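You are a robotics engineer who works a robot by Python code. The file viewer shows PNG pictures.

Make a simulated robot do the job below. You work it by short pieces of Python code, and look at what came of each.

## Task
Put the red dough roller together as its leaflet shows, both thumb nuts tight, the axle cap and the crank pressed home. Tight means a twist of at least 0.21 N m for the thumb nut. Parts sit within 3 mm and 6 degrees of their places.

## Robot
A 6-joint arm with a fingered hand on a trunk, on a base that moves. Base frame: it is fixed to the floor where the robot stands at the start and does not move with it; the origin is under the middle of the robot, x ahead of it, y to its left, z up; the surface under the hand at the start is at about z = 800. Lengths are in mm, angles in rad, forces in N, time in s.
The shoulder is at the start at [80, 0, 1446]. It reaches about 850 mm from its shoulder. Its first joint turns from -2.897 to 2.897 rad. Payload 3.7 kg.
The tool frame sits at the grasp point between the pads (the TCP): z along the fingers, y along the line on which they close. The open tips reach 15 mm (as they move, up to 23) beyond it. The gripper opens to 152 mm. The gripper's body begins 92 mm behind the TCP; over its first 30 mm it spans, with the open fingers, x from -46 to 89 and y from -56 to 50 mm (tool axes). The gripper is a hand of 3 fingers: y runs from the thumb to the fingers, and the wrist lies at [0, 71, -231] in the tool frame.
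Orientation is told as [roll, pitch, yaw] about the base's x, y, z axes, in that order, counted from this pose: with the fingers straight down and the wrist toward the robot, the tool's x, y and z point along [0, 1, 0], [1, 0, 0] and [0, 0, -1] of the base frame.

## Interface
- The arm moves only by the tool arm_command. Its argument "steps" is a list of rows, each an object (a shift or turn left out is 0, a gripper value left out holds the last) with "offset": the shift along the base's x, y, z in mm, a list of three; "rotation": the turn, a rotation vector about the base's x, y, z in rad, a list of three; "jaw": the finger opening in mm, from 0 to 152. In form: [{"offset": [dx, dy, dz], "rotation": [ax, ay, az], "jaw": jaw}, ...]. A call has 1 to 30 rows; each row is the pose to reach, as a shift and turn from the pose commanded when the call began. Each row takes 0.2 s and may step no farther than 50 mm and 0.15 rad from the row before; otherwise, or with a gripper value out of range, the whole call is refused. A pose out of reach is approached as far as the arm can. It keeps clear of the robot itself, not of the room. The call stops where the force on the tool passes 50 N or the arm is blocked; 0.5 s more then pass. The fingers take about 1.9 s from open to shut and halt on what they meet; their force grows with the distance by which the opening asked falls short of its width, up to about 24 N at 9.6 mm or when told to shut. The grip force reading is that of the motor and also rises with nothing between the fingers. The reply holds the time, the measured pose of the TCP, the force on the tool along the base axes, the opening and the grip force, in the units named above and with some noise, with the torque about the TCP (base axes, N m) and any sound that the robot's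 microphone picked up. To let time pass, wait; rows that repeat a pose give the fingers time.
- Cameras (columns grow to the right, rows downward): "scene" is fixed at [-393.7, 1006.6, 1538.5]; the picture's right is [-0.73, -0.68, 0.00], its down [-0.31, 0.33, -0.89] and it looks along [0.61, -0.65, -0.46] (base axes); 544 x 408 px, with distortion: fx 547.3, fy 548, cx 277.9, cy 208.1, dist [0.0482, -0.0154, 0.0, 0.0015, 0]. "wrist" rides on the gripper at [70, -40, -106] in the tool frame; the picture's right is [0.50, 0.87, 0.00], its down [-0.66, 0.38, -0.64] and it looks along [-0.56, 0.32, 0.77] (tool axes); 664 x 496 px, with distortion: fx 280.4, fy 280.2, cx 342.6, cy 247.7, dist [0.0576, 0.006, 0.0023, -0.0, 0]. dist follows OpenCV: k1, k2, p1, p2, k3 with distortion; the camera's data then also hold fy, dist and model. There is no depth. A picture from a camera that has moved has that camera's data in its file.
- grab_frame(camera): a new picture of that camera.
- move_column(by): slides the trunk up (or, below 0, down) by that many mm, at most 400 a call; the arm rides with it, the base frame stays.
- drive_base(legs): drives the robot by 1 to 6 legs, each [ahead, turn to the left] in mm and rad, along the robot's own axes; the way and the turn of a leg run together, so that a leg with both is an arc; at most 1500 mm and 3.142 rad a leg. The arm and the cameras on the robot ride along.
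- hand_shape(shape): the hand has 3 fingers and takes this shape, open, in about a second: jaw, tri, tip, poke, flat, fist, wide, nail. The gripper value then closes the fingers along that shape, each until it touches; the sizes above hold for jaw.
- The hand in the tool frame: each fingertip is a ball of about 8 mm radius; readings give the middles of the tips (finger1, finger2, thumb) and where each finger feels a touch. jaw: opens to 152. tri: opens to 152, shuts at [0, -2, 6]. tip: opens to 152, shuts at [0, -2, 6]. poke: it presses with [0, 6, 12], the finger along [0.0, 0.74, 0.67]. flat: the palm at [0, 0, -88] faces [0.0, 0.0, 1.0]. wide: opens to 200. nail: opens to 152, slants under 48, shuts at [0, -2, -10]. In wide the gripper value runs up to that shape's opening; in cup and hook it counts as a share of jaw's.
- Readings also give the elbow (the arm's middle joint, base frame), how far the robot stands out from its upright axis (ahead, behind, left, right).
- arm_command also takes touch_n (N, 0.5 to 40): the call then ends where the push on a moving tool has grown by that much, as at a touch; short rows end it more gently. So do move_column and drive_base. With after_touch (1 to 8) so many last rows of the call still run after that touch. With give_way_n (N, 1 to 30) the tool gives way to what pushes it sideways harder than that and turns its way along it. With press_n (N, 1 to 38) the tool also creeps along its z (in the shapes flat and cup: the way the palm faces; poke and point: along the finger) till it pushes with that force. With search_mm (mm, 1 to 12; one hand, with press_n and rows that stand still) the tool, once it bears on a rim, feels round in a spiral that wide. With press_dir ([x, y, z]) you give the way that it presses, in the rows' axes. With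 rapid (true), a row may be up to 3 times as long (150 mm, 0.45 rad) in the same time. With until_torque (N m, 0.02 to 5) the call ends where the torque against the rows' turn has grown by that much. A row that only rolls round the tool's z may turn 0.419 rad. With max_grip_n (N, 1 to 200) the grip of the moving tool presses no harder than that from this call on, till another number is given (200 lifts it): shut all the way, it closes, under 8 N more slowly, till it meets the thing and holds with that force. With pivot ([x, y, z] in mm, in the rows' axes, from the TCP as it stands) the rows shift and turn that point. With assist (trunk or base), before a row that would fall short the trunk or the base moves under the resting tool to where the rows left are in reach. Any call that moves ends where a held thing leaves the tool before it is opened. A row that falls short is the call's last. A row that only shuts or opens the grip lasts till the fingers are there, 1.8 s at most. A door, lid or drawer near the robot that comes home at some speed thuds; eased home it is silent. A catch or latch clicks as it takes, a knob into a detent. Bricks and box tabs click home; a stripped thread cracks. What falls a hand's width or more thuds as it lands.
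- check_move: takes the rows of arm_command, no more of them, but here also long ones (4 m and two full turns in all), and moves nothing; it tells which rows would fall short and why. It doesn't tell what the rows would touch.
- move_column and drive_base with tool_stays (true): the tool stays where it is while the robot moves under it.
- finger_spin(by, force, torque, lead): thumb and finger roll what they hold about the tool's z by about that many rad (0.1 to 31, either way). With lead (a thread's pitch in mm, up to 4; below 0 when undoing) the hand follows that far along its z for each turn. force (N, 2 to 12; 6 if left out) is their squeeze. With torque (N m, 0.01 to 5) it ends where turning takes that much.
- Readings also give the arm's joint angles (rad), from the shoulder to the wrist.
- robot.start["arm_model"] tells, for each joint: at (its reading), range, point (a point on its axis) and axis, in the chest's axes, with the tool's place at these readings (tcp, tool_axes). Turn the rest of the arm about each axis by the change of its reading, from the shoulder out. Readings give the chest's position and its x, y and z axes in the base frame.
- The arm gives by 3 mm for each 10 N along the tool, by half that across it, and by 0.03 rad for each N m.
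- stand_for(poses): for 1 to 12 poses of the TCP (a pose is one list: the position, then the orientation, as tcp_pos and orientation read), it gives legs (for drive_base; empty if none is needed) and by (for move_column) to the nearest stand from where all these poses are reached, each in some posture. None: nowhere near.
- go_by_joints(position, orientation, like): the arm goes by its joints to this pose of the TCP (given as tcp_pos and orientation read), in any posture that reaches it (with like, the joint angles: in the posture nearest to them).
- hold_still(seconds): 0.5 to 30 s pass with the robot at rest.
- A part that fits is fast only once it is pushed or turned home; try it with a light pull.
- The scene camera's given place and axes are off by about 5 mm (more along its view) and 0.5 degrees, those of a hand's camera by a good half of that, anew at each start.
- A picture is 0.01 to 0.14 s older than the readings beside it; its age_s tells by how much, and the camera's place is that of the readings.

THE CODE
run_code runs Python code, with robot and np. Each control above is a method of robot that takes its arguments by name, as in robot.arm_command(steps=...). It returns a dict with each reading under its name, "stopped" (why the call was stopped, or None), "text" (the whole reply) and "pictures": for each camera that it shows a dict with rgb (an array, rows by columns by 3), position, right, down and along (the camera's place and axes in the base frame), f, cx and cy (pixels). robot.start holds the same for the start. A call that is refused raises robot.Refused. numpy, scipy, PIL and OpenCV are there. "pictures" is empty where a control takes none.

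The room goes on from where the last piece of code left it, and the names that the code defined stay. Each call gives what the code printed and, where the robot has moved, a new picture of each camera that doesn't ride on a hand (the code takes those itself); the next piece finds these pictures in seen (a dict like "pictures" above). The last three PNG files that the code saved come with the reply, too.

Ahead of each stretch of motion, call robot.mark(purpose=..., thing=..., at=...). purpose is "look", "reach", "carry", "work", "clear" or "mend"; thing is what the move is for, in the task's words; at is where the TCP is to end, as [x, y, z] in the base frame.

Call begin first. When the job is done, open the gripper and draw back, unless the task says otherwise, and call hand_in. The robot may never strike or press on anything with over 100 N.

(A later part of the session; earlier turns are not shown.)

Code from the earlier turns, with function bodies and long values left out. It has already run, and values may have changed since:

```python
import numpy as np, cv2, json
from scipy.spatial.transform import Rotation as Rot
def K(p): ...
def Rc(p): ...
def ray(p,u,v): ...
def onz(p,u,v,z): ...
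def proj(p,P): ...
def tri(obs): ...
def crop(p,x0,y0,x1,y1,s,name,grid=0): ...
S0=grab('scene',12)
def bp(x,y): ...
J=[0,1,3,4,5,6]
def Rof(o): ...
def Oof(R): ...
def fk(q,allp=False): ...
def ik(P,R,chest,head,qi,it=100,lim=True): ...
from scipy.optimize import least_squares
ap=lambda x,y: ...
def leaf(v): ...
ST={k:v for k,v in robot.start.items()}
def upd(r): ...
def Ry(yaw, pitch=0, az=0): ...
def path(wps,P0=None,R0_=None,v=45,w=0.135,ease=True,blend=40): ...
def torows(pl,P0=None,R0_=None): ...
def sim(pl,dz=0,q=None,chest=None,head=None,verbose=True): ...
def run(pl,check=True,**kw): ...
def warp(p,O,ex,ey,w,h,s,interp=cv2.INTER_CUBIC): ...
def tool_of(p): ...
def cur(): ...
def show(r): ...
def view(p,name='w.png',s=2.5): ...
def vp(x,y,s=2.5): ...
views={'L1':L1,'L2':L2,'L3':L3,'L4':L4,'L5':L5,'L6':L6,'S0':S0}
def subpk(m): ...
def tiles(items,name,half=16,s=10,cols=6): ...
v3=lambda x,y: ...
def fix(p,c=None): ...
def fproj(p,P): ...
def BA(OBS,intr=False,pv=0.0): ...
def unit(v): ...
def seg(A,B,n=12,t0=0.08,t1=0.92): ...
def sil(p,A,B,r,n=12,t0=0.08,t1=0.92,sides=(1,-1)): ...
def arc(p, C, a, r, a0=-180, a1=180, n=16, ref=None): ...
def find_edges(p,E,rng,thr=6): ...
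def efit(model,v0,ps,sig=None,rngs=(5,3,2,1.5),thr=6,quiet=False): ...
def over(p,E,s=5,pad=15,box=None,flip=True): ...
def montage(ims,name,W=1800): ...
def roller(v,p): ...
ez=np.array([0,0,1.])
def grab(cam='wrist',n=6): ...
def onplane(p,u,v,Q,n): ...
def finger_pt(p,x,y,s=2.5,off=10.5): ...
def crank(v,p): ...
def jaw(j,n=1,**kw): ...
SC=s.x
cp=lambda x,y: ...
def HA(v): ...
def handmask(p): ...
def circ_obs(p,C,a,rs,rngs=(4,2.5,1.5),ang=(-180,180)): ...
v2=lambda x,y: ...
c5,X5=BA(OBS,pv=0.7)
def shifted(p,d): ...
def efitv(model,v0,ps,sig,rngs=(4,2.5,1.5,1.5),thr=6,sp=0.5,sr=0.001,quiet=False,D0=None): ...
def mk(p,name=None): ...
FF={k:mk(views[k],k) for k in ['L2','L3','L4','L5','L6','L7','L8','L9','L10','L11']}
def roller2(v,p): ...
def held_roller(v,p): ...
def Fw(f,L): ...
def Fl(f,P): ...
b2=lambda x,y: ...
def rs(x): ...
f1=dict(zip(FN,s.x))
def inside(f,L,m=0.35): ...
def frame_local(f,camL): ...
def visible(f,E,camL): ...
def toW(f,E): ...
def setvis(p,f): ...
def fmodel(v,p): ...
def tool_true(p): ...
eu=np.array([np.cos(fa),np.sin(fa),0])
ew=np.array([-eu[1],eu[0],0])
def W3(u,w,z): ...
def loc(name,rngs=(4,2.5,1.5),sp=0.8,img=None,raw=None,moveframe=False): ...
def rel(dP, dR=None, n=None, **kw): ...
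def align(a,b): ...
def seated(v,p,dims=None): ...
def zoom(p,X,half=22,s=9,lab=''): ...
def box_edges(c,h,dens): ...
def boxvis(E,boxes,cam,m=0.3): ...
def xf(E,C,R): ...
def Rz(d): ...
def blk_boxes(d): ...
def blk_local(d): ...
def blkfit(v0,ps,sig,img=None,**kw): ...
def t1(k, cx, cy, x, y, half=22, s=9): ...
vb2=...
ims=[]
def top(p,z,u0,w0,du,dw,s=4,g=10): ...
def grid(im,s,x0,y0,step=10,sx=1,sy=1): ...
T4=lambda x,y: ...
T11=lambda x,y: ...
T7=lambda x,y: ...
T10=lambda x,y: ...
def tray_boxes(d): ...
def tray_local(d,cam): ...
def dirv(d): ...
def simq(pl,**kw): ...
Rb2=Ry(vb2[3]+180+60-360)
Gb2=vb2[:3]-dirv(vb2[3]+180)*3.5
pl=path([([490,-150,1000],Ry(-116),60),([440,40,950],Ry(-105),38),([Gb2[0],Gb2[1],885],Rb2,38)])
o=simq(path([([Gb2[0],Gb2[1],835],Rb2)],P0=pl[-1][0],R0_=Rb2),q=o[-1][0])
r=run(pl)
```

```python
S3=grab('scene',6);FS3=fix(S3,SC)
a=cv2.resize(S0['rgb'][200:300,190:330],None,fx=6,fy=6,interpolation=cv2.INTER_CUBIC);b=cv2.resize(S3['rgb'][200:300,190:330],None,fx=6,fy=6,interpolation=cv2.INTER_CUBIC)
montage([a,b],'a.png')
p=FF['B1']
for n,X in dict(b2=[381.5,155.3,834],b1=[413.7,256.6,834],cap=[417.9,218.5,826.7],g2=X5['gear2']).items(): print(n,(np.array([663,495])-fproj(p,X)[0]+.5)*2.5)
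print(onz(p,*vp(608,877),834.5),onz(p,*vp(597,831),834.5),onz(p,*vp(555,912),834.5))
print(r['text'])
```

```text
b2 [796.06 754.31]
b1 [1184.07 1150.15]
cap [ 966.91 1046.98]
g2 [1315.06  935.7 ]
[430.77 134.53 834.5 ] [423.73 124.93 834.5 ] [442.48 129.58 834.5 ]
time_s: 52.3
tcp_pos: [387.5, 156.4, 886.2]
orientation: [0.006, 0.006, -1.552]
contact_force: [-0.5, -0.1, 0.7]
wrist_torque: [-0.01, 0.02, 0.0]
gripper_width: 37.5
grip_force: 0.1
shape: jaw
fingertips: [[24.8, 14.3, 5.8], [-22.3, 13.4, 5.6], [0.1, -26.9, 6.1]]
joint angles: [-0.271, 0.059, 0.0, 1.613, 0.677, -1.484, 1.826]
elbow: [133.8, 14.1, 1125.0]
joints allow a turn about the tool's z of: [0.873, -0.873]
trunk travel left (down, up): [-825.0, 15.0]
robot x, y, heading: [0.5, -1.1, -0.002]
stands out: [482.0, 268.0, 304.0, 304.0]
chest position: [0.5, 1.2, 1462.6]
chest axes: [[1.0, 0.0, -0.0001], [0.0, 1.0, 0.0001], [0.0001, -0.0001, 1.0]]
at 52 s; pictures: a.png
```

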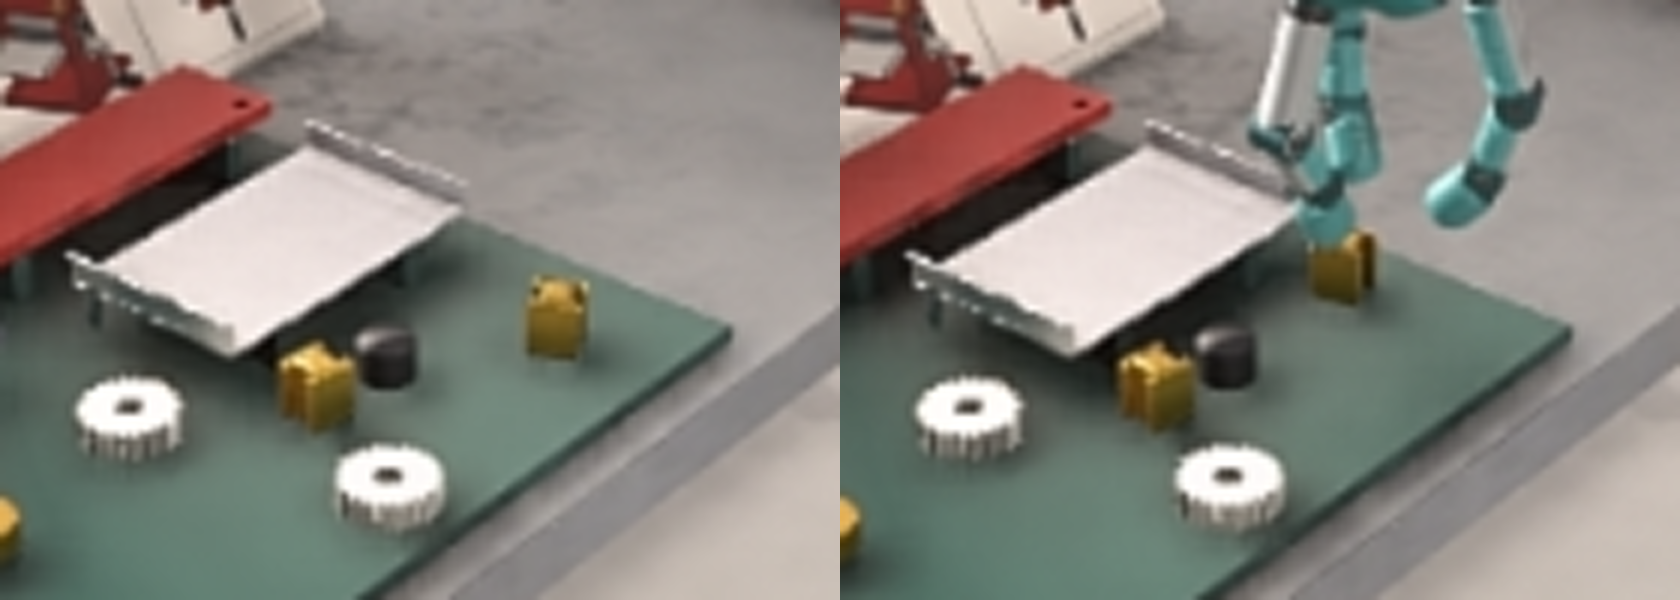

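```python
montage([zoom(FF['B1'],[430.8,134.5,823],half=36,s=12),zoom(FF['B1'],[413.7,256.6,823],half=42,s=10)],'a.png')
def blk_local(d):
    c,t,b,h,a=d;ch=1.8;E=[]
    for s in(1,-1):
        for s2 in(1,-1):
            E+=[seg((s2*c,s*t,ch),(s2*c,s*t,h-ch),6),seg((s2*c,s*b,ch),(s2*c,s*b,h-ch),5)]
        E+=[seg((-c,s*t,h),(c,s*t,h),6),seg((-c,s*t,0),(c,s*t,0),6),seg((s*(a-ch),-b,h),(s*(a-ch),b,h),3,.3,.7)]
    return np.vstack(E)
ims=[]
vb2=blkfit(np.array([430.8,134.5,808.3,14,11,10,6.7,26,6.2]),[FF['B1']],[3,3,.3,5,.01,.01,1,1,1],ims,rngs=(3,2,1.5,1.2),sp=0.01,sr=1e-5)
vb1=blkfit(np.array([413.7,256.6,808.3,87.4,*vb2[4:]]),[FF[k] for k in('B1','L4','L5','L10')],[3,3,1,5,1,1,1,1,1],ims,rngs=(3,2,1.5,1.2))
montage(ims,'b.png')
```

```text
fit [431.09 134.89 808.36  19.04  11.    10.     6.24  27.24   7.05] 
  sd [0.06 0.12 0.29 0.3  0.01 0.01 0.11 0.34 0.07] n 50 med px 0.21 inl 0.80 
  views [[-0.0, -0.0, -0.0]]
fit [413.83 256.44 809.8   90.31  10.29   9.79   6.25  25.24   7.26] 
  sd [0.4  0.37 0.53 0.21 0.07 0.06 0.06 0.22 0.05] n 176 med px 0.22 inl 0.81 
  views [[0.2, -0.2, -0.2], [-0.3, -0.4, 0.4], [0.1, 0.2, -0.2], [0.1, 0.4, -0.4]]
at 52 s; pictures: a.png, b.png
```

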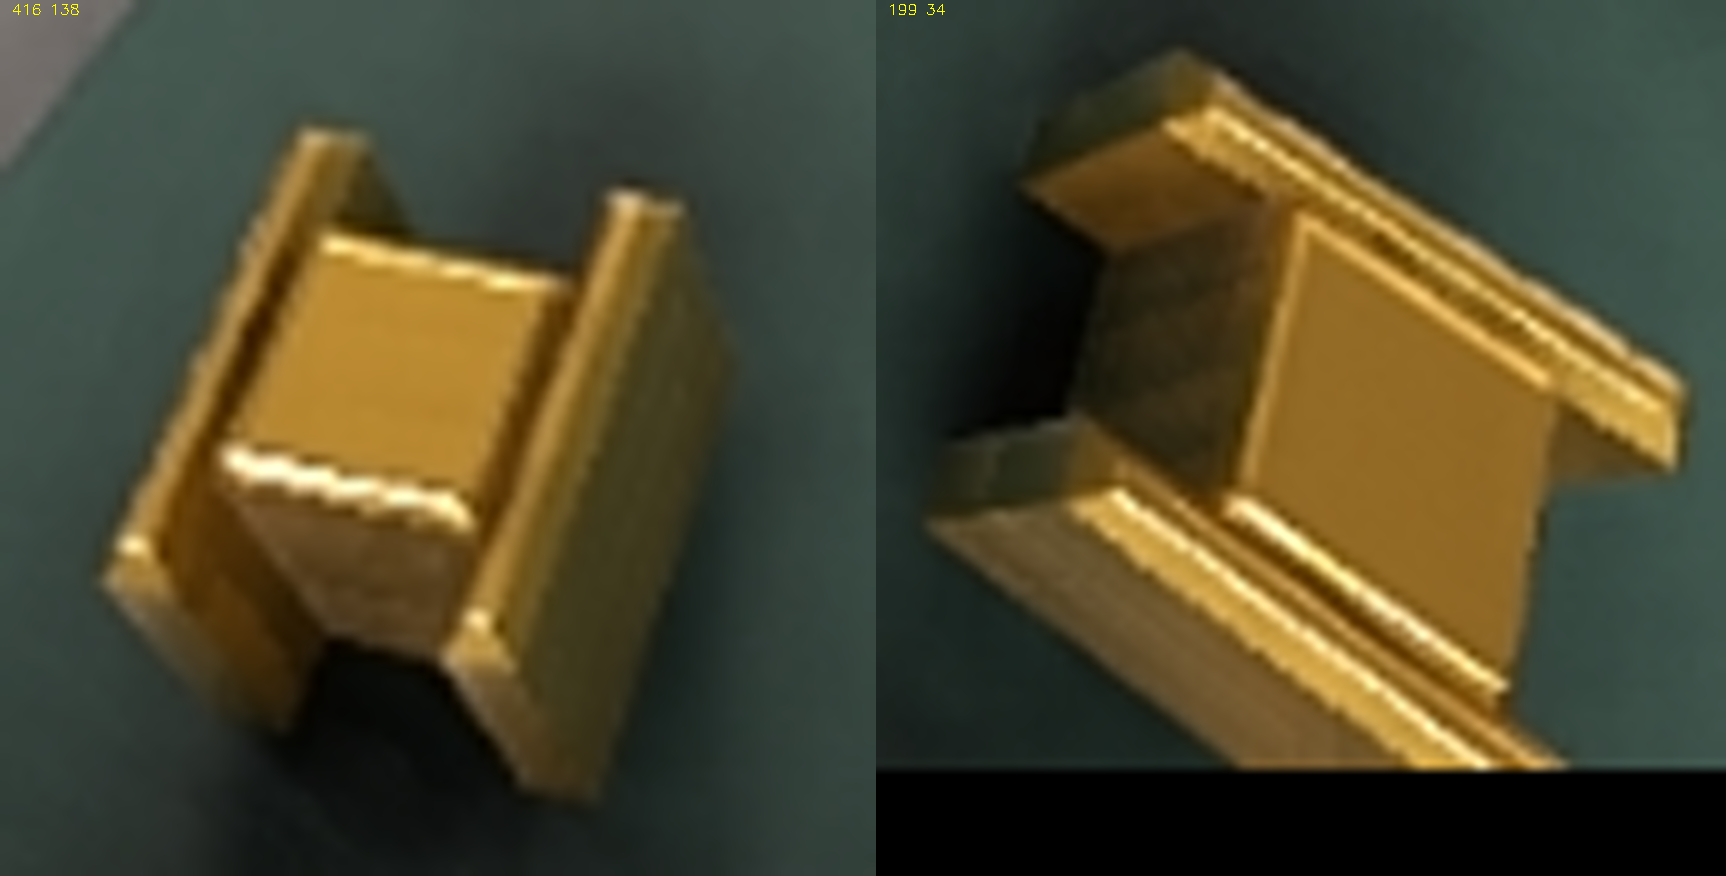

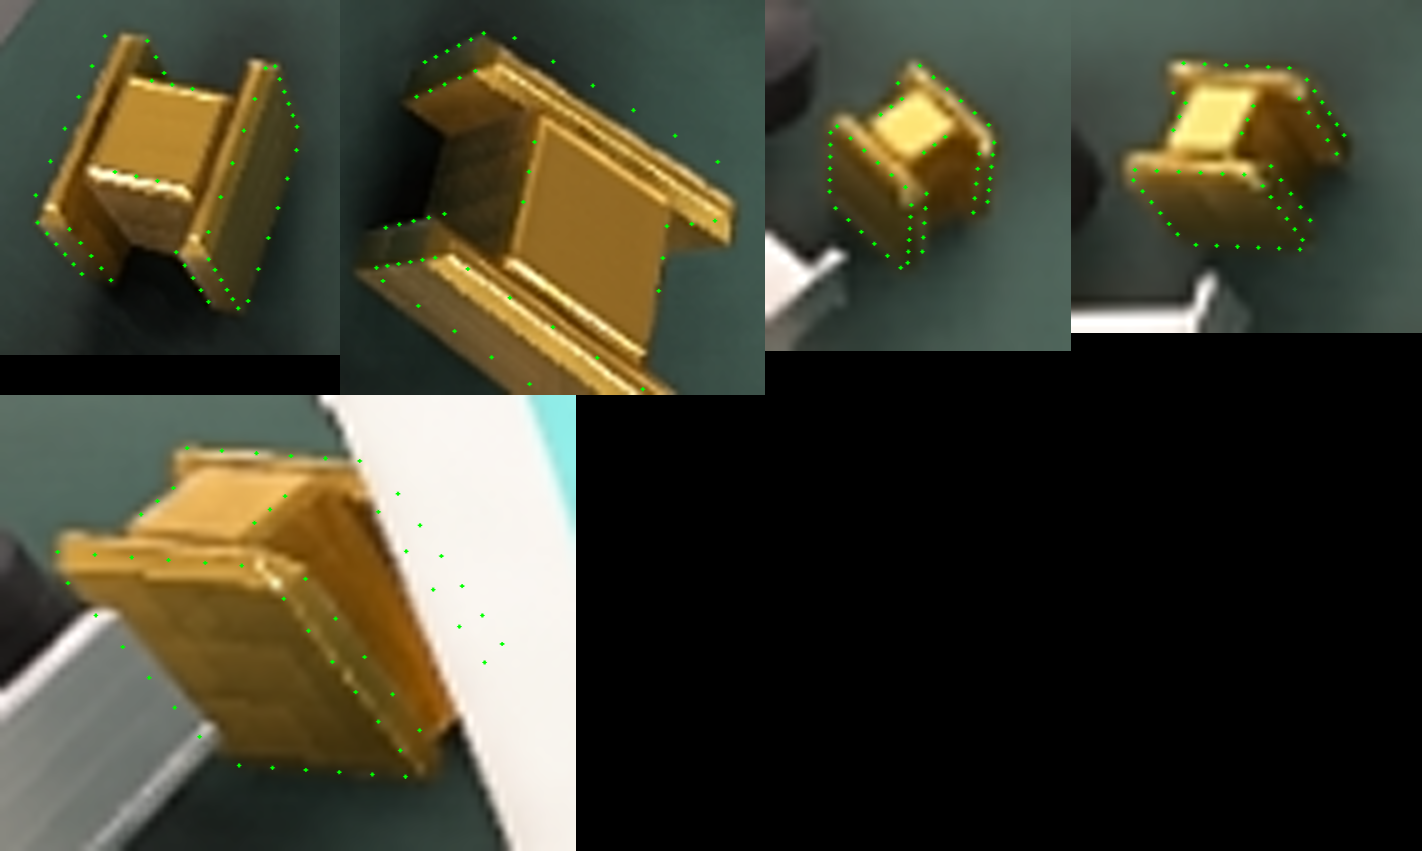

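```python
U=lambda x,y:t1('B1',416,138,x,y,36,12)[1:];V=lambda x,y:t1('B1',199,34,x-876,y,42,10)[1:]
Pb2={'-c+ch,-m,h':U(315,135),'c-ch,-m,h':U(130,545),'c,-t,h-ch':U(104,578),'c,-b,h-ch':U(155,590),'c,-b,ch':U(285,728),'-c+ch,m,h':U(625,198),'c-ch,m,h':U(478,620),'-c,t,h-ch':U(683,207),'c,t,h-ch':U(514,668),'c,b,h-ch':U(446,660),'c,t,ch':U(597,797),'c,b,ch':U(530,787),'-c,t,ch':U(735,355)}
Pb1={'-c,b,h-ch':V(1163,125),'-c,t,ch':V(1185,50),'-c,b,ch':V(1025,185),'c,b,h-ch':V(1675,470),'c,t,h-ch':V(1688,400),'-c,-t,h-ch':V(1072,510),'-c,-t,ch':V(925,522),'-c+ch,-m,h':V(1115,492),'-c+ch,m,h':V(1212,117)}
def rs(x):
    d=dict(c=x[8],t=x[9],b=x[10],h=x[11],ch=x[12]);d['m']=(d['t']+d['b'])/2;r=[]
    for O,v in((Pb2,x[:4]),(Pb1,x[4:8])):
        L=np.array([eval(k,{},d) for k in O],float);r.append((fproj(FF['B1'],L@Rz(v[3]).T+v[:3])-np.array(list(O.values()))).ravel()/.4)
    return np.r_[np.concatenate(r),(x[2]-x[6])/.2,(x[4:6]-[413.7,256.6])/.5,(x[6]-808.5)/1]
s=least_squares(rs,[431,135,808,19,413.7,256.6,808,88,11,10,6.7,26,1.8],loss='soft_l1');print(s.x,np.abs(s.fun).max()*.4,np.median(np.abs(s.fun))*.4)
BD=s.x[8:12].tolist()+[6.2];BCH=s.x[12]
def blk_local(d):
    c,t,b,h,a=d;ch=BCH;E=[];m=(t+b)/2
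    for s in(1,-1):
        for s2 in(1,-1):
            E+=[seg((s2*c,s*t,ch),(s2*c,s*t,h-ch),6),seg((s2*c,s*b,ch),(s2*c,s*b,h-ch),5),seg((s2*c,s*b,h-ch),(s2*c,s*t,h-ch),1,.5,.5)]
        E+=[seg((-c,s*t,h-ch),(c,s*t,h-ch),6),seg((-c,s*t,ch),(c,s*t,ch),6),seg((s*a,-b,h-ch),(s*a,b,h-ch),3,.3,.7)]
    return np.vstack(E)
def blk_boxes(d):
    c,t,b,h,a=d
    return [((0,s*(t+b)/2,h/2),(c,(t-b)/2,h/2-BCH)) for s in(1,-1)]+[((0,s*(t+b)/2,h/2),(c-1,0.9,h/2-.3)) for s in(1,-1)]+[((0,0,h/2),(a,b+1,h/2-BCH)),((0,0,h/2),(a-1,b-1,h/2-.3))]
ims=[]
vb2=blkfit(np.r_[s.x[:4],BD],[FF['B1']],[3,3,.3,5,.01,.01,.01,.01,1],ims,rngs=(1.5,1.2),sp=0.01,sr=1e-5)
vb1=blkfit(np.r_[s.x[4:8],vb2[4:]],[FF[k] for k in('B1','L4','L5','L10')],[3,3,1,5,.3,.3,.3,.3,1],ims,rngs=(2,1.5,1.2))
montage(ims,'b.png')
print('tray corner',onz(FF['B1'],*vp(474,957),846),'cap',tri([T4(740,332),T11(1580,177),T10(985,1013),(FF['B1'],*vp(950,1033))]))
```

```text
[430.84 134.77 808.54  18.6  414.82 257.08 808.47  87.99  11.1   10.05   6.82  24.55   1.38] 14.233792186160741 0.2459133765260475
fit [430.98 135.12 808.82  18.26  11.1   10.06   6.82  24.55   6.21] 
  sd [0.06 0.11 0.25 0.21 0.01 0.01 0.01 0.01 0.11] n 59 med px 0.25 inl 0.95 
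  views [[-0.0, -0.0, -0.0]]
fit [414.22 256.52 809.87  87.51  10.86  10.05   6.44  24.82   6.41] 
  sd [0.39 0.37 0.51 0.18 0.05 0.05 0.06 0.16 0.06] n 197 med px 0.27 inl 0.82 
  views [[-0.8, 0.2, -0.2], [0.1, -0.4, 0.3], [0.3, 0.4, -0.4], [0.4, -0.1, -0.1]]
tray corner [457.7  127.16 846.  ] cap (array([416.33, 215.9 , 824.15]), [array([0.1, 0.2]), array([1. , 0.1]), array([-1.4, -1.4]), array([-2.4, -0.4])])
at 52 s; pictures: b.png
```

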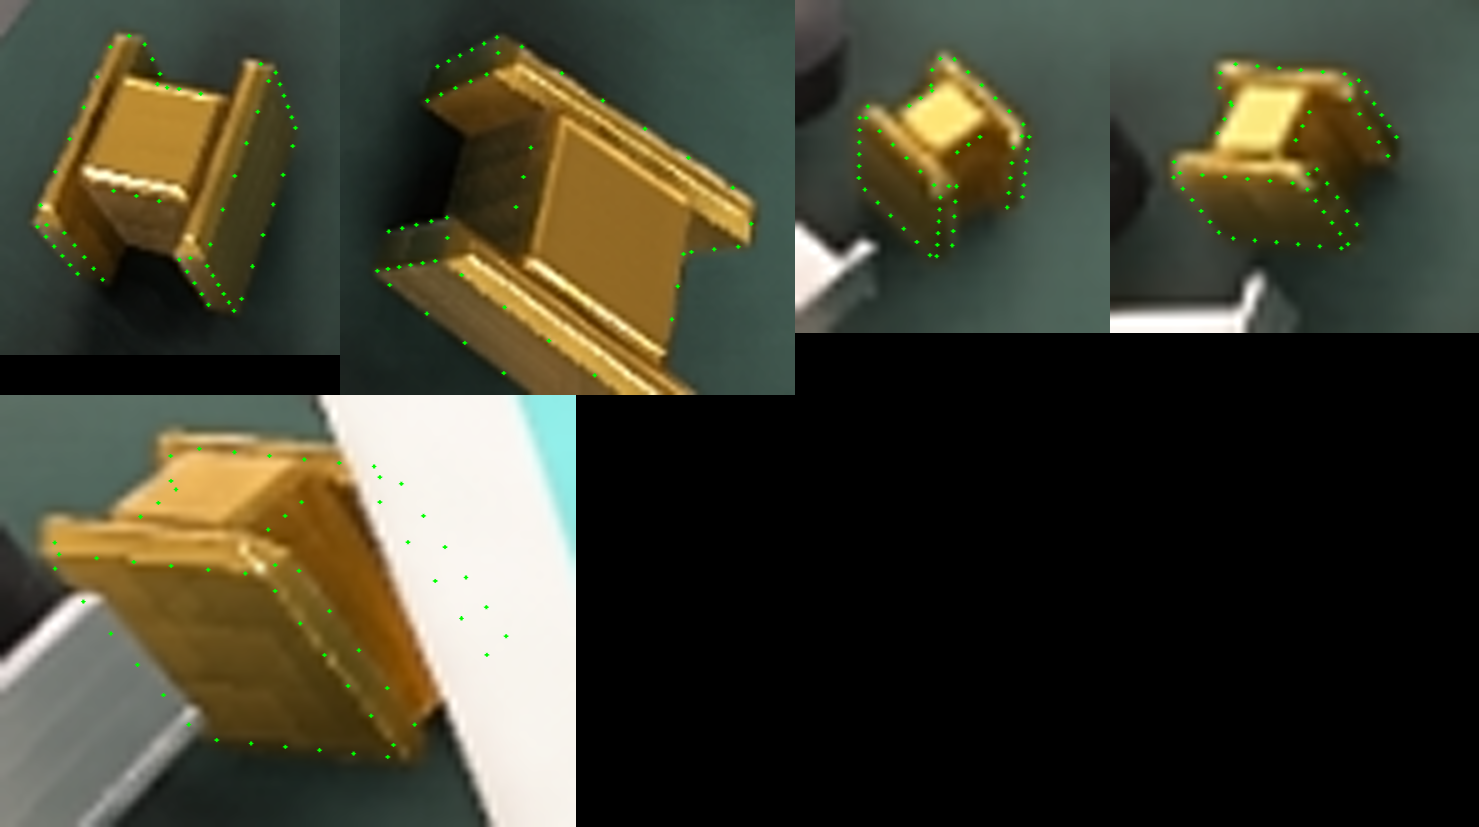

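```python
Rb2=Ry(vb2[3]+240-360);Gb2=vb2[:3]+dirv(vb2[3]+180)*3
robot.mark(purpose='reach',thing='bearing block',at=[round(Gb2[0]),round(Gb2[1]),834])
r=run(path([([Gb2[0],Gb2[1],875],Rb2,33),([Gb2[0],Gb2[1],856],Rb2,33)],v=30))
def snap(n,img=None,s=2):
    views[n]=grab();FF[n]=mk(views[n],n)
    if img: view(views[n],img,s)
    return FF[n]
p=snap('B2','a.png');ims=[]
vb=blkfit(vb2,[p],[3,3,.7,5,.01,.01,.01,.01,.01],ims,rngs=(3,2,1.5,1.2),sp=0.01,sr=1e-5);montage(ims,'b.png')
P,R=p['tool'];print('block in tool',R.T@(vb[:3]+ez*12.3-P),ST['fingertips'])
```

```text
t 53.6 stop None Pcam [427.53 133.38 854.99] Ocam [   0.05   -0.21 -101.89] P [426.2, 132.3, 856.6] F [-0.2, 0.2, -0.2] T [-0.02, -0.01, -0.01] w 31.3 g 0.1 q [-0.19  0.13  1.41  0.66 -1.3   1.87] chest [-0.0, 1.5, 1462.6]
fit [430.04 135.07 807.81  21.84  11.1   10.06   6.81  24.55   6.21] 
  sd [0.24 0.09 0.41 0.3  0.01 0.01 0.01 0.01 0.01] n 41 med px 0.29 inl 0.85 
  views [[0.0, 0.0, 0.0]]
block in tool [ 2.07 -2.3  34.87] [[21.0, 12.4, 5.6], [-21.5, 11.9, 5.8], [-0.5, -25.1, 7.1]]
at 54 s; pictures: scene, a.png, b.png
```

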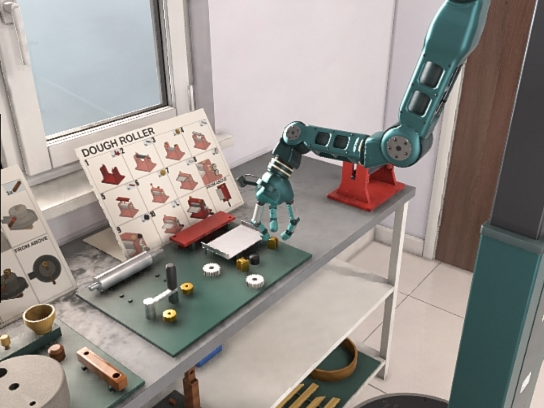

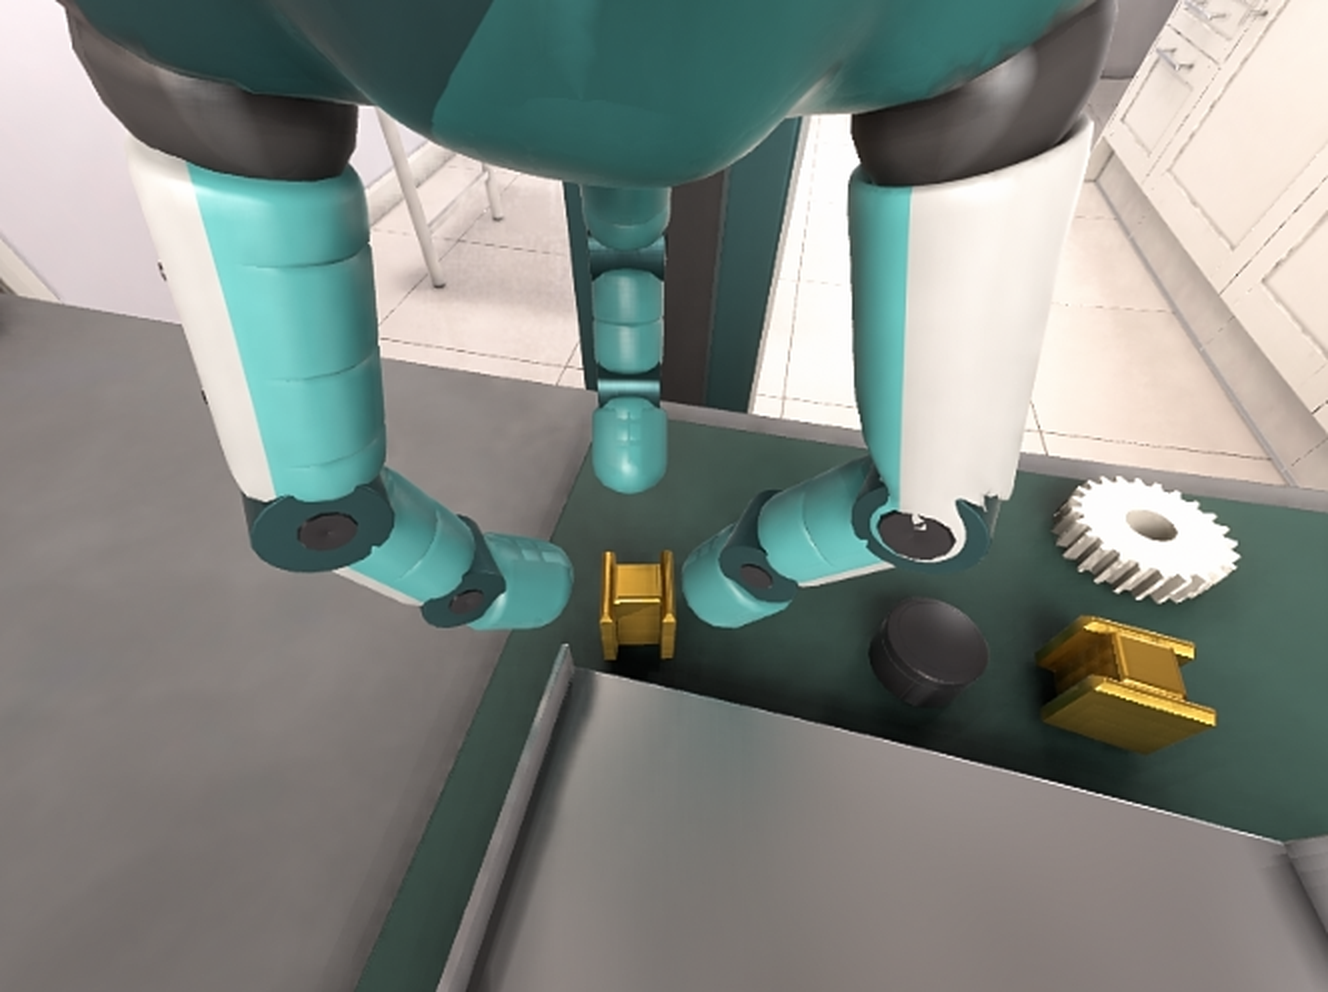

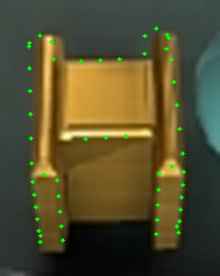

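```python
d=dirv(108)*2.2
r=robot.arm_command(steps=[{'offset':(d+ez*z).tolist()} for z in(-5,-14,-21.5)]);show(r)
def grip(fmax,j=0,need=None,tmax=5):
    r=jaw(j,max_grip_n=fmax)
    need=need or 0.8*min(fmax,24)
    for i in range(tmax):
        if ST['grip_force']>=need: break
        r=robot.hold_still(seconds=0.5);show(r);print('tips',ST['fingertips'])
    return r
r=grip(10)
p=snap('B3','a.png')
```

```text
t 54.6 stop None Pcam [424.99 133.7  833.59] Ocam [   0.05   -0.21 -101.75] P [425.2, 132.7, 834.1] F [-0.4, 0.6, 0.0] T [0.01, -0.03, -0.01] w 31.3 g 0.1 q [-0.19  0.13  1.32  0.68 -1.23  1.81] chest [0.4, 1.4, 1462.6]
t 55.7 stop None Pcam [425.04 133.72 833.75] Ocam [   0.08   -0.22 -101.78] P [425.2, 132.7, 834.2] F [0.3, -0.8, 0.5] T [-0.02, 0.01, -0.02] w 18.1 g 0.1 q [-0.19  0.13  1.32  0.68 -1.23  1.81] chest [0.4, 1.5, 1462.5]
   > mean force: [0.06, 0.18, -0.1]
   > touch: [[15.0, 3.2, 7.6], -, [3.7, -14.2, 5.9]]
tips [[16.5, 10.1, 8.1], [-9.3, 5.2, 7.1], [0.0, -20.6, 5.9]]
t 56.2 stop None Pcam [425.03 133.62 833.65] Ocam [   0.08   -0.22 -101.78] P [425.3, 132.6, 834.1] F [0.1, -0.6, 0.7] T [0.0, 0.03, 0.0] w 16.8 g 7.1 q [-0.19  0.13  1.32  0.68 -1.23  1.81] chest [0.5, 1.4, 1462.5]
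   > mean force: [-0.23, 0.18, -0.14]
   > touch: [[13.0, 4.0, 6.1], [-1.9, 2.0, 4.9], [3.3, -14.0, 6.4]]
tips [[15.7, 8.4, 6.2], [-4.4, 2.9, 4.6], [-0.3, -18.7, 6.7]]
t 56.7 stop None Pcam [425.04 133.62 833.65] Ocam [   0.09   -0.21 -101.78] P [425.3, 132.6, 834.2] F [0.1, 0.7, 0.1] T [0.02, 0.0, 0.01] w 16.7 g 6.8 q [-0.19  0.13  1.32  0.68 -1.23  1.81] chest [0.4, 1.4, 1462.6]
   > mean force: [0.15, -0.1, 0.01]
   > touch: [[12.0, 3.8, 6.0], [-0.6, 1.9, 5.5], [3.3, -13.4, 6.1]]
tips [[15.7, 8.4, 6.2], [-3.8, 2.0, 5.3], [-0.3, -18.7, 6.7]]
t 57.2 stop None Pcam [425.14 133.62 833.65] Ocam [   0.09   -0.21 -101.78] P [425.3, 132.7, 834.2] F [-0.3, -0.4, -0.1] T [-0.05, 0.01, 0.01] w 16.7 g 7.2 q [-0.19  0.13  1.32  0.68 -1.23  1.81] chest [0.4, 1.5, 1462.6]
   > mean force: [-0.03, -0.15, 0.08]
   > touch: [[12.3, 4.4, 6.6], [-1.5, 2.0, 5.0], [2.8, -14.1, 5.5]]
tips [[15.7, 8.4, 6.2], [-3.8, 2.0, 5.3], [-0.3, -18.7, 6.7]]
t 57.7 stop None Pcam [425.16 133.74 833.73] Ocam [   0.09   -0.2  -101.78] P [425.4, 132.7, 834.2] F [0.1, 0.5, -0.1] T [-0.01, -0.03, -0.04] w 16.4 g 7.4 q [-0.19  0.13  1.32  0.68 -1.23  1.81] chest [0.4, 1.5, 1462.6]
   > mean force: [0.05, 0.17, -0.12]
   > touch: [[13.7, 4.3, 6.4], [-2.1, 1.3, 5.1], [3.4, -13.5, 6.4]]
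tips [[15.7, 8.4, 6.2], [-4.2, 2.8, 4.8], [-0.3, -18.7, 6.7]]
t 58.2 stop None Pcam [425.04 133.63 833.74] Ocam [   0.09   -0.21 -101.78] P [425.3, 132.7, 834.2] F [0.7, 0.8, -0.5] T [0.0, -0.01, 0.05] w 16.4 g 7.4 q [-0.19  0.13  1.32  0.68 -1.23  1.81] chest [0.4, 1.5, 1462.6]
   > mean force: [0.18, 0.16, -0.04]
   > touch: [[11.7, 4.3, 6.1], [-2.4, 1.2, 5.6], [2.8, -14.0, 6.2]]
tips [[15.7, 8.4, 6.2], [-5.3, 3.3, 4.7], [-0.3, -18.7, 6.7]]
at 58 s; pictures: scene, a.png
```

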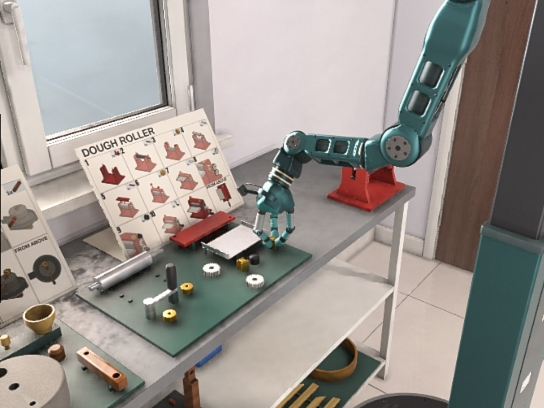

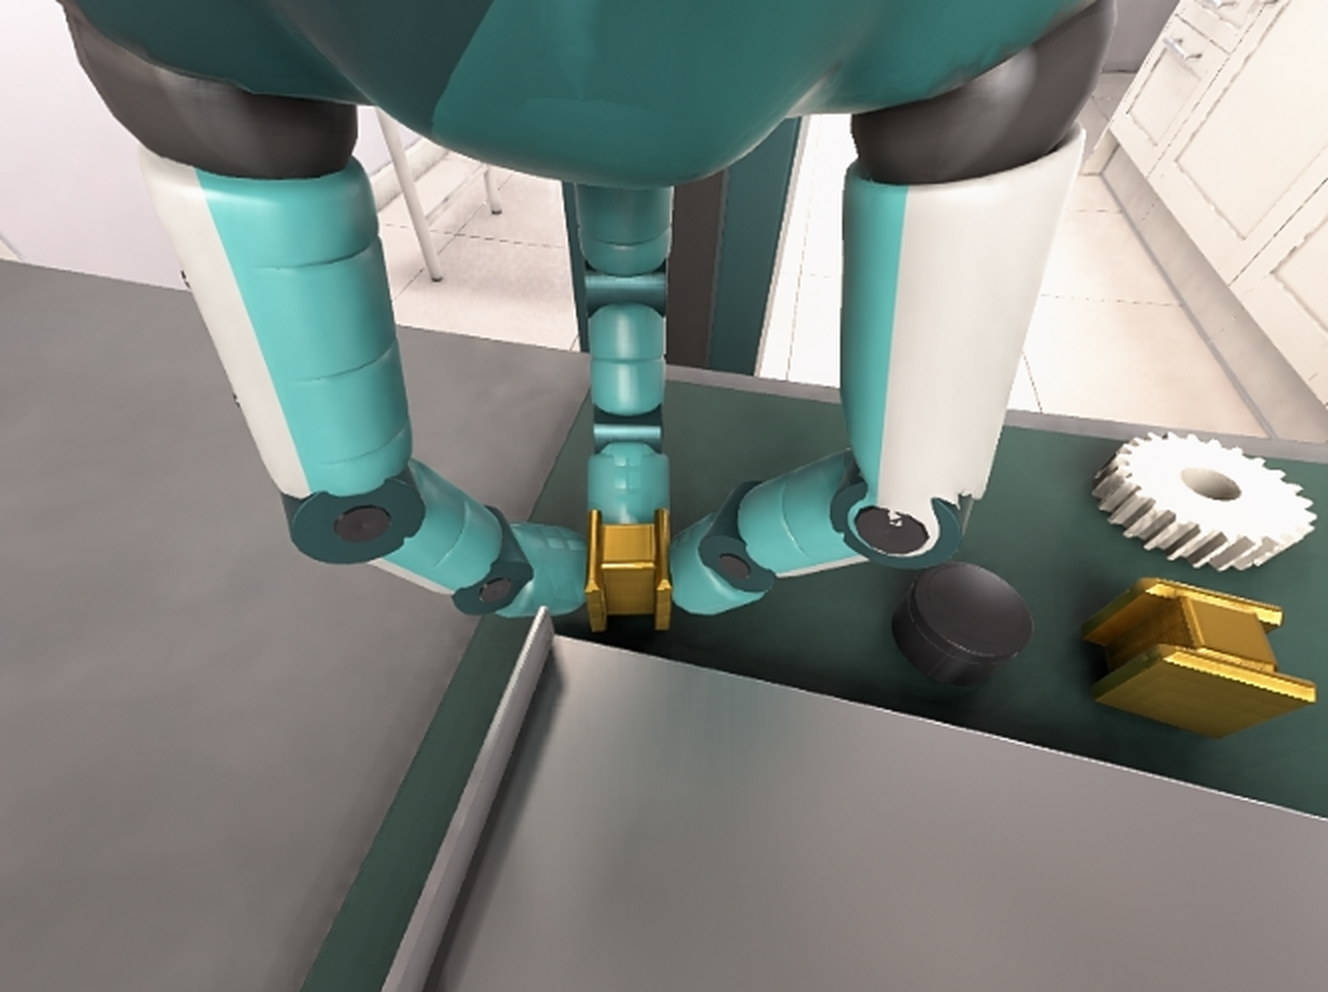

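```python
robot.mark(purpose='carry',thing='bearing block',at=W3(-9,81,960).round().tolist())
P,R=cur()
r=run(path([(P+[-2,0,40],R),([470,-20,975],Ry(-110))],v=40))
p=snap('B4','a.png')
RH=np.array([[0.866,0.5,0],[-0.5,0.866,0],[0,0,-1.]]).T@np.eye(3)
RH=np.c_[[0.866,-0.5,0],[-0.5,-0.866,0],[0,0,-1.]]   # block axes in tool axes
def heldblk(v,p):
    P,R=p['tool'];Rb=R@RH@Rot.from_rotvec(np.radians(v[3:6])).as_matrix();C=P+R@v[:3]
    E=blk_local(BD);E[:,2]-=BD[3]/2
    return xf(E[p['bv']],C,Rb)
def fit_heldblk(p,v0,sig,RH_=None,rngs=(3,2,1.5,1.2),img='b.png'):
    P,R=p['tool'];cam=(R@RH).T@(p['position']-P-R@v0[:3])+ez*BD[3]/2;p['bv']=boxvis(blk_local(BD),blk_boxes(BD),cam)
    p=dict(p);im=cv2.GaussianBlur(p['rgb'],(0,0),.7).astype(int);y=((im[...,0]>im[...,2]+25)&(im[...,1]>im[...,2]+12)).astype(np.uint8)
    p['mask']=1-cv2.dilate(y,np.ones((5,5),np.uint8))
    v=efit(heldblk,v0,[p],sig=sig,rngs=rngs);montage([over(p,heldblk(v,p),s=12,pad=8)],img);return v
BD=[11,10,6.7,24.6,6.2]
hb=fit_heldblk(p,np.array([7.8,-4.5,12.4,0,0,0]),[3,3,1,3,3,3])
```

```text
t 60.1 stop None Pcam [467.62 -17.64 972.23] Ocam [  -0.4     0.09 -109.63] P [467.8, -20.4, 972.7] F [0.2, 0.3, -0.2] T [-0.04, 0.02, -0.02] w 17.1 g 10.1 q [ 0.23  0.25  1.69  0.72 -1.79  1.9 ] chest [0.4, 1.5, 1462.5]
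   > touch: [[12.0, 4.1, 6.5], [-1.2, 1.2, 5.3], [2.6, -13.2, 5.0]]
fit [ 6.15 -3.   11.14  0.33  1.49  1.1 ] 
  sd [0.22 0.14 0.33 0.29 0.65 0.24] n 48 med px 0.30 inl 0.85
at 60 s; pictures: scene, a.png, b.png
```

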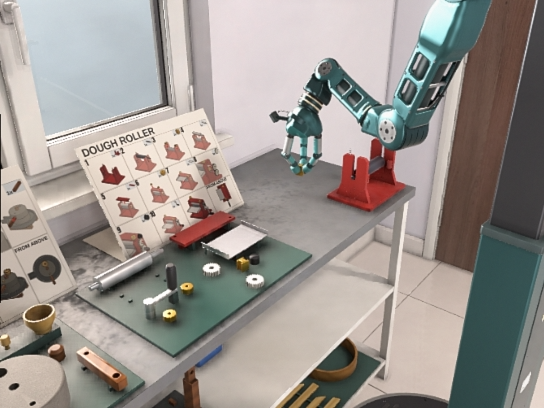

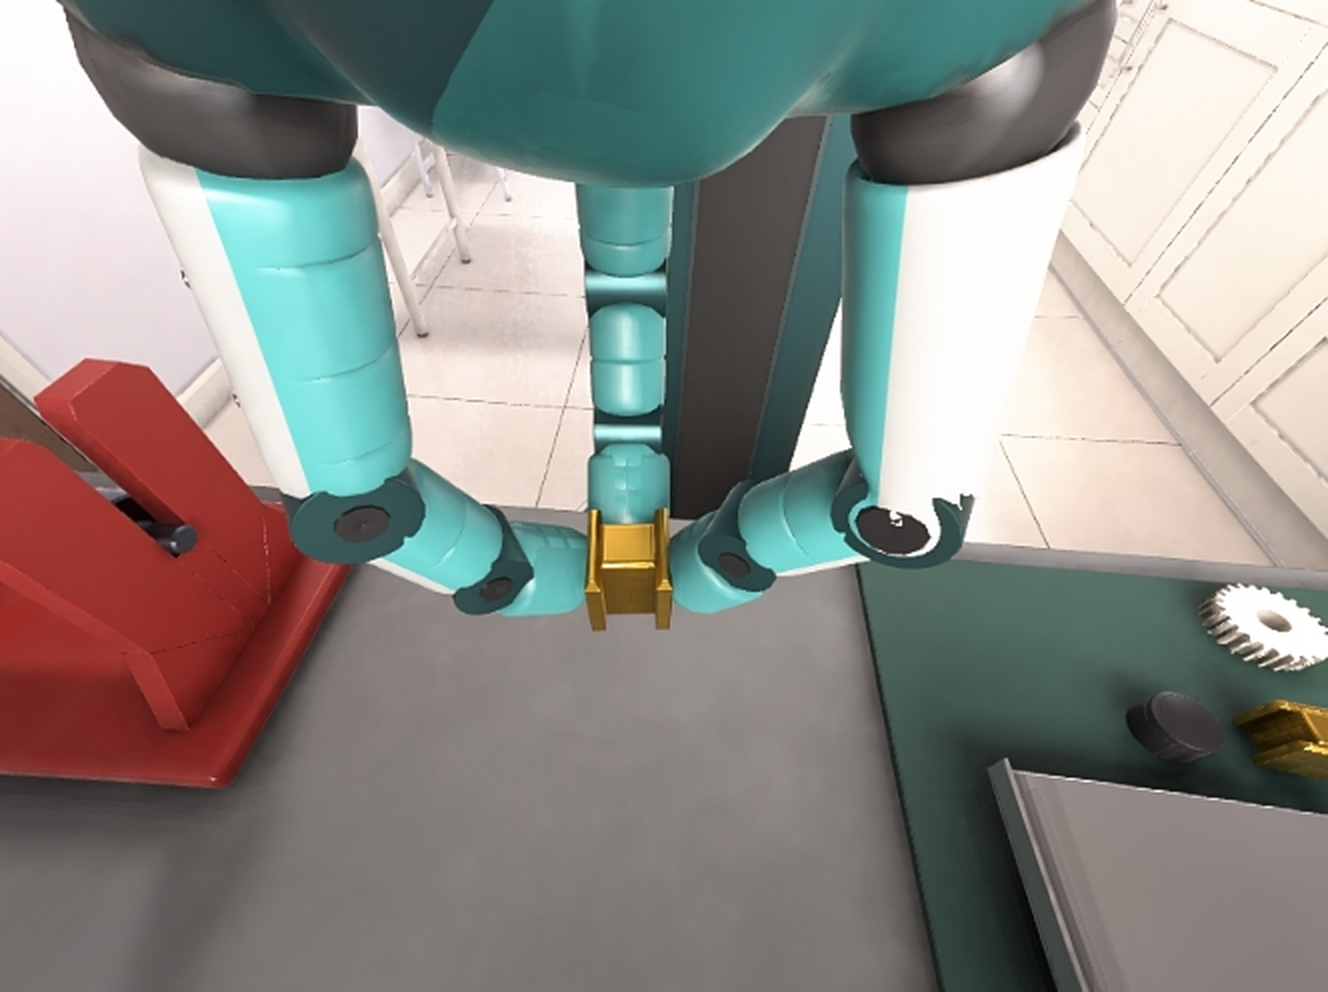

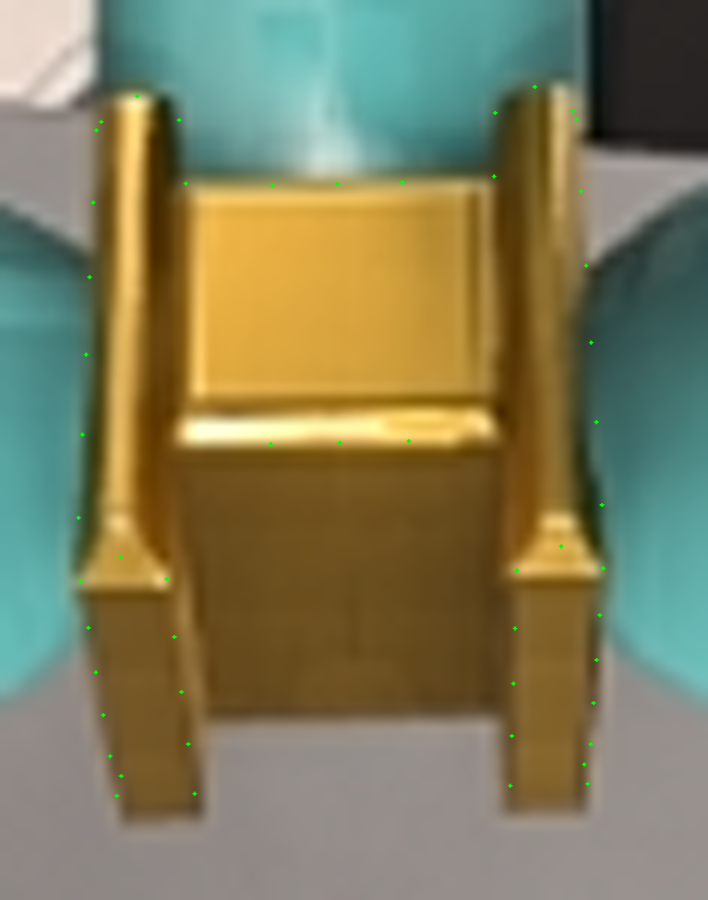

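```python
P,R=p['tool'];montage([zoom(p,P+R@hb[:3],half=36,s=14)],'a.png')
```

```text
at 60 s; pictures: a.png
```

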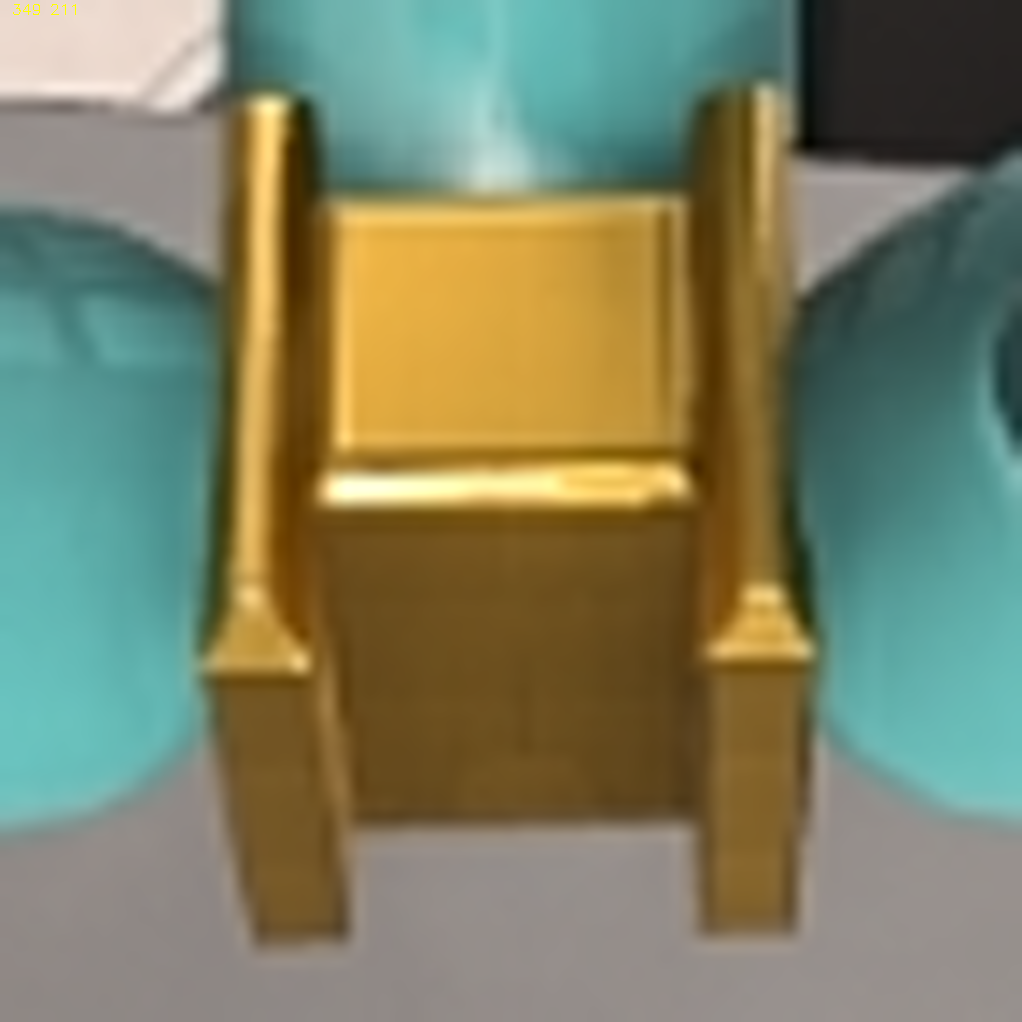

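```python
U=lambda x,y:t1('B4',349,211,x,y,36,14)[1:]
PH={'c,-t,hs':U(203,668),'c,-b,hs':U(310,668),'c,b,hs':U(703,657),'c,t,hs':U(818,655),'c,-t,-hs':U(256,944),'c,-b,-hs':U(350,941),'c,b,-hs':U(699,936),'c,t,-hs':U(797,934),'cr,-m,ht':U(250,592),'cr,m,ht':U(762,590),'-cr,-m,ht':U(268,97),'-cr,m,ht':U(757,88)}
P,R=p['tool']
def rs(x):
    d=dict(zip('c t b hs ht cr'.split(),x[6:]));d['m']=(d['t']+d['b'])/2
    L=np.array([eval(k,{},d) for k in PH],float);Rb=R@RH@Rot.from_rotvec(np.radians(x[3:6])).as_matrix()
    return np.r_[(fproj(p,L@Rb.T+P+R@x[:3])-np.array(list(PH.values()))).ravel()/.3,(x[2]-12.9)/.7,x[3:5]/1.0,(x[6]-11)/.1,(x[7]-10)/.15,(x[11]-10.3)/.5]
s=least_squares(rs,[7,-4,12.9,0,0,0,11,10,6.7,11,13,10.3]);print(s.x,np.abs(s.fun).max()*.3)
hb=s.x[:6].copy();BDH=s.x[6:].copy()
def place_pose(h,RH_,Ct,Rt):
    Rl=RH_@Rot.from_rotvec(np.radians(h[3:6])).as_matrix();R=Rt@Rl.T;return Ct-R@h[:3],R
RF=np.c_[eu,ew,ez]
Pt,Rt=place_pose(hb,RH,W3(0,80.9,951+13+22),RF);print(Pt,np.degrees(Oof(Rt)))
pl=path([(Pt+[8,50,8],Rt),(Pt,Rt)],v=40);o=simq(pl)
r=run(pl)
if r:
    q=loc('B5',img='a.png');view(views['B5'],'b.png',2)
    P,R=q['tool'];print('block centre',Fl(f1,P+R@hb[:3]),'tilt',np.degrees(Rot.from_matrix(RF.T@R@RH@Rot.from_rotvec(np.radians(hb[3:])).as_matrix()).as_rotvec()))
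```

```text
[ 5.97 -3.08 12.83  0.61  1.44  0.2  10.97 10.12  6.55 10.29 13.57 10.19] 0.93946408267783
[ 437.73 -223.12  998.66] [   1.55    0.19 -116.1 ]
max err 0.0 qmin [ 0.28  0.25  1.52  0.72 -2.01  1.6 ] qmax [ 0.73  0.43  1.71  0.78 -1.82  1.88] elbow zmin [ 195.  -32. 1141.]
t 62.0 stop None Pcam [ 441.35 -225.27 1001.67] Ocam [   1.76    0.19 -116.3 ] P [439.6, -225.6, 1000.7] F [1.3, -0.2, -0.6] T [-0.02, -0.01, 0.0] w 16.9 g 10.0 q [ 0.73  0.43  1.51  0.76 -2.    1.6 ] chest [0.5, 1.2, 1462.6]
   > touch: [[12.3, 4.6, 6.0], [-1.4, 1.1, 4.3], [2.5, -13.7, 4.6]]
loc B5 shift [-0.79  0.08 -0.77] n 239 med 0.23 tool in frame [  -4.37   79.15 1000.91]
block centre [[  2.69  78.62 988.27]] tilt [-0.12 -0.17 -0.24]
at 62 s; pictures: scene, a.png, b.png
```

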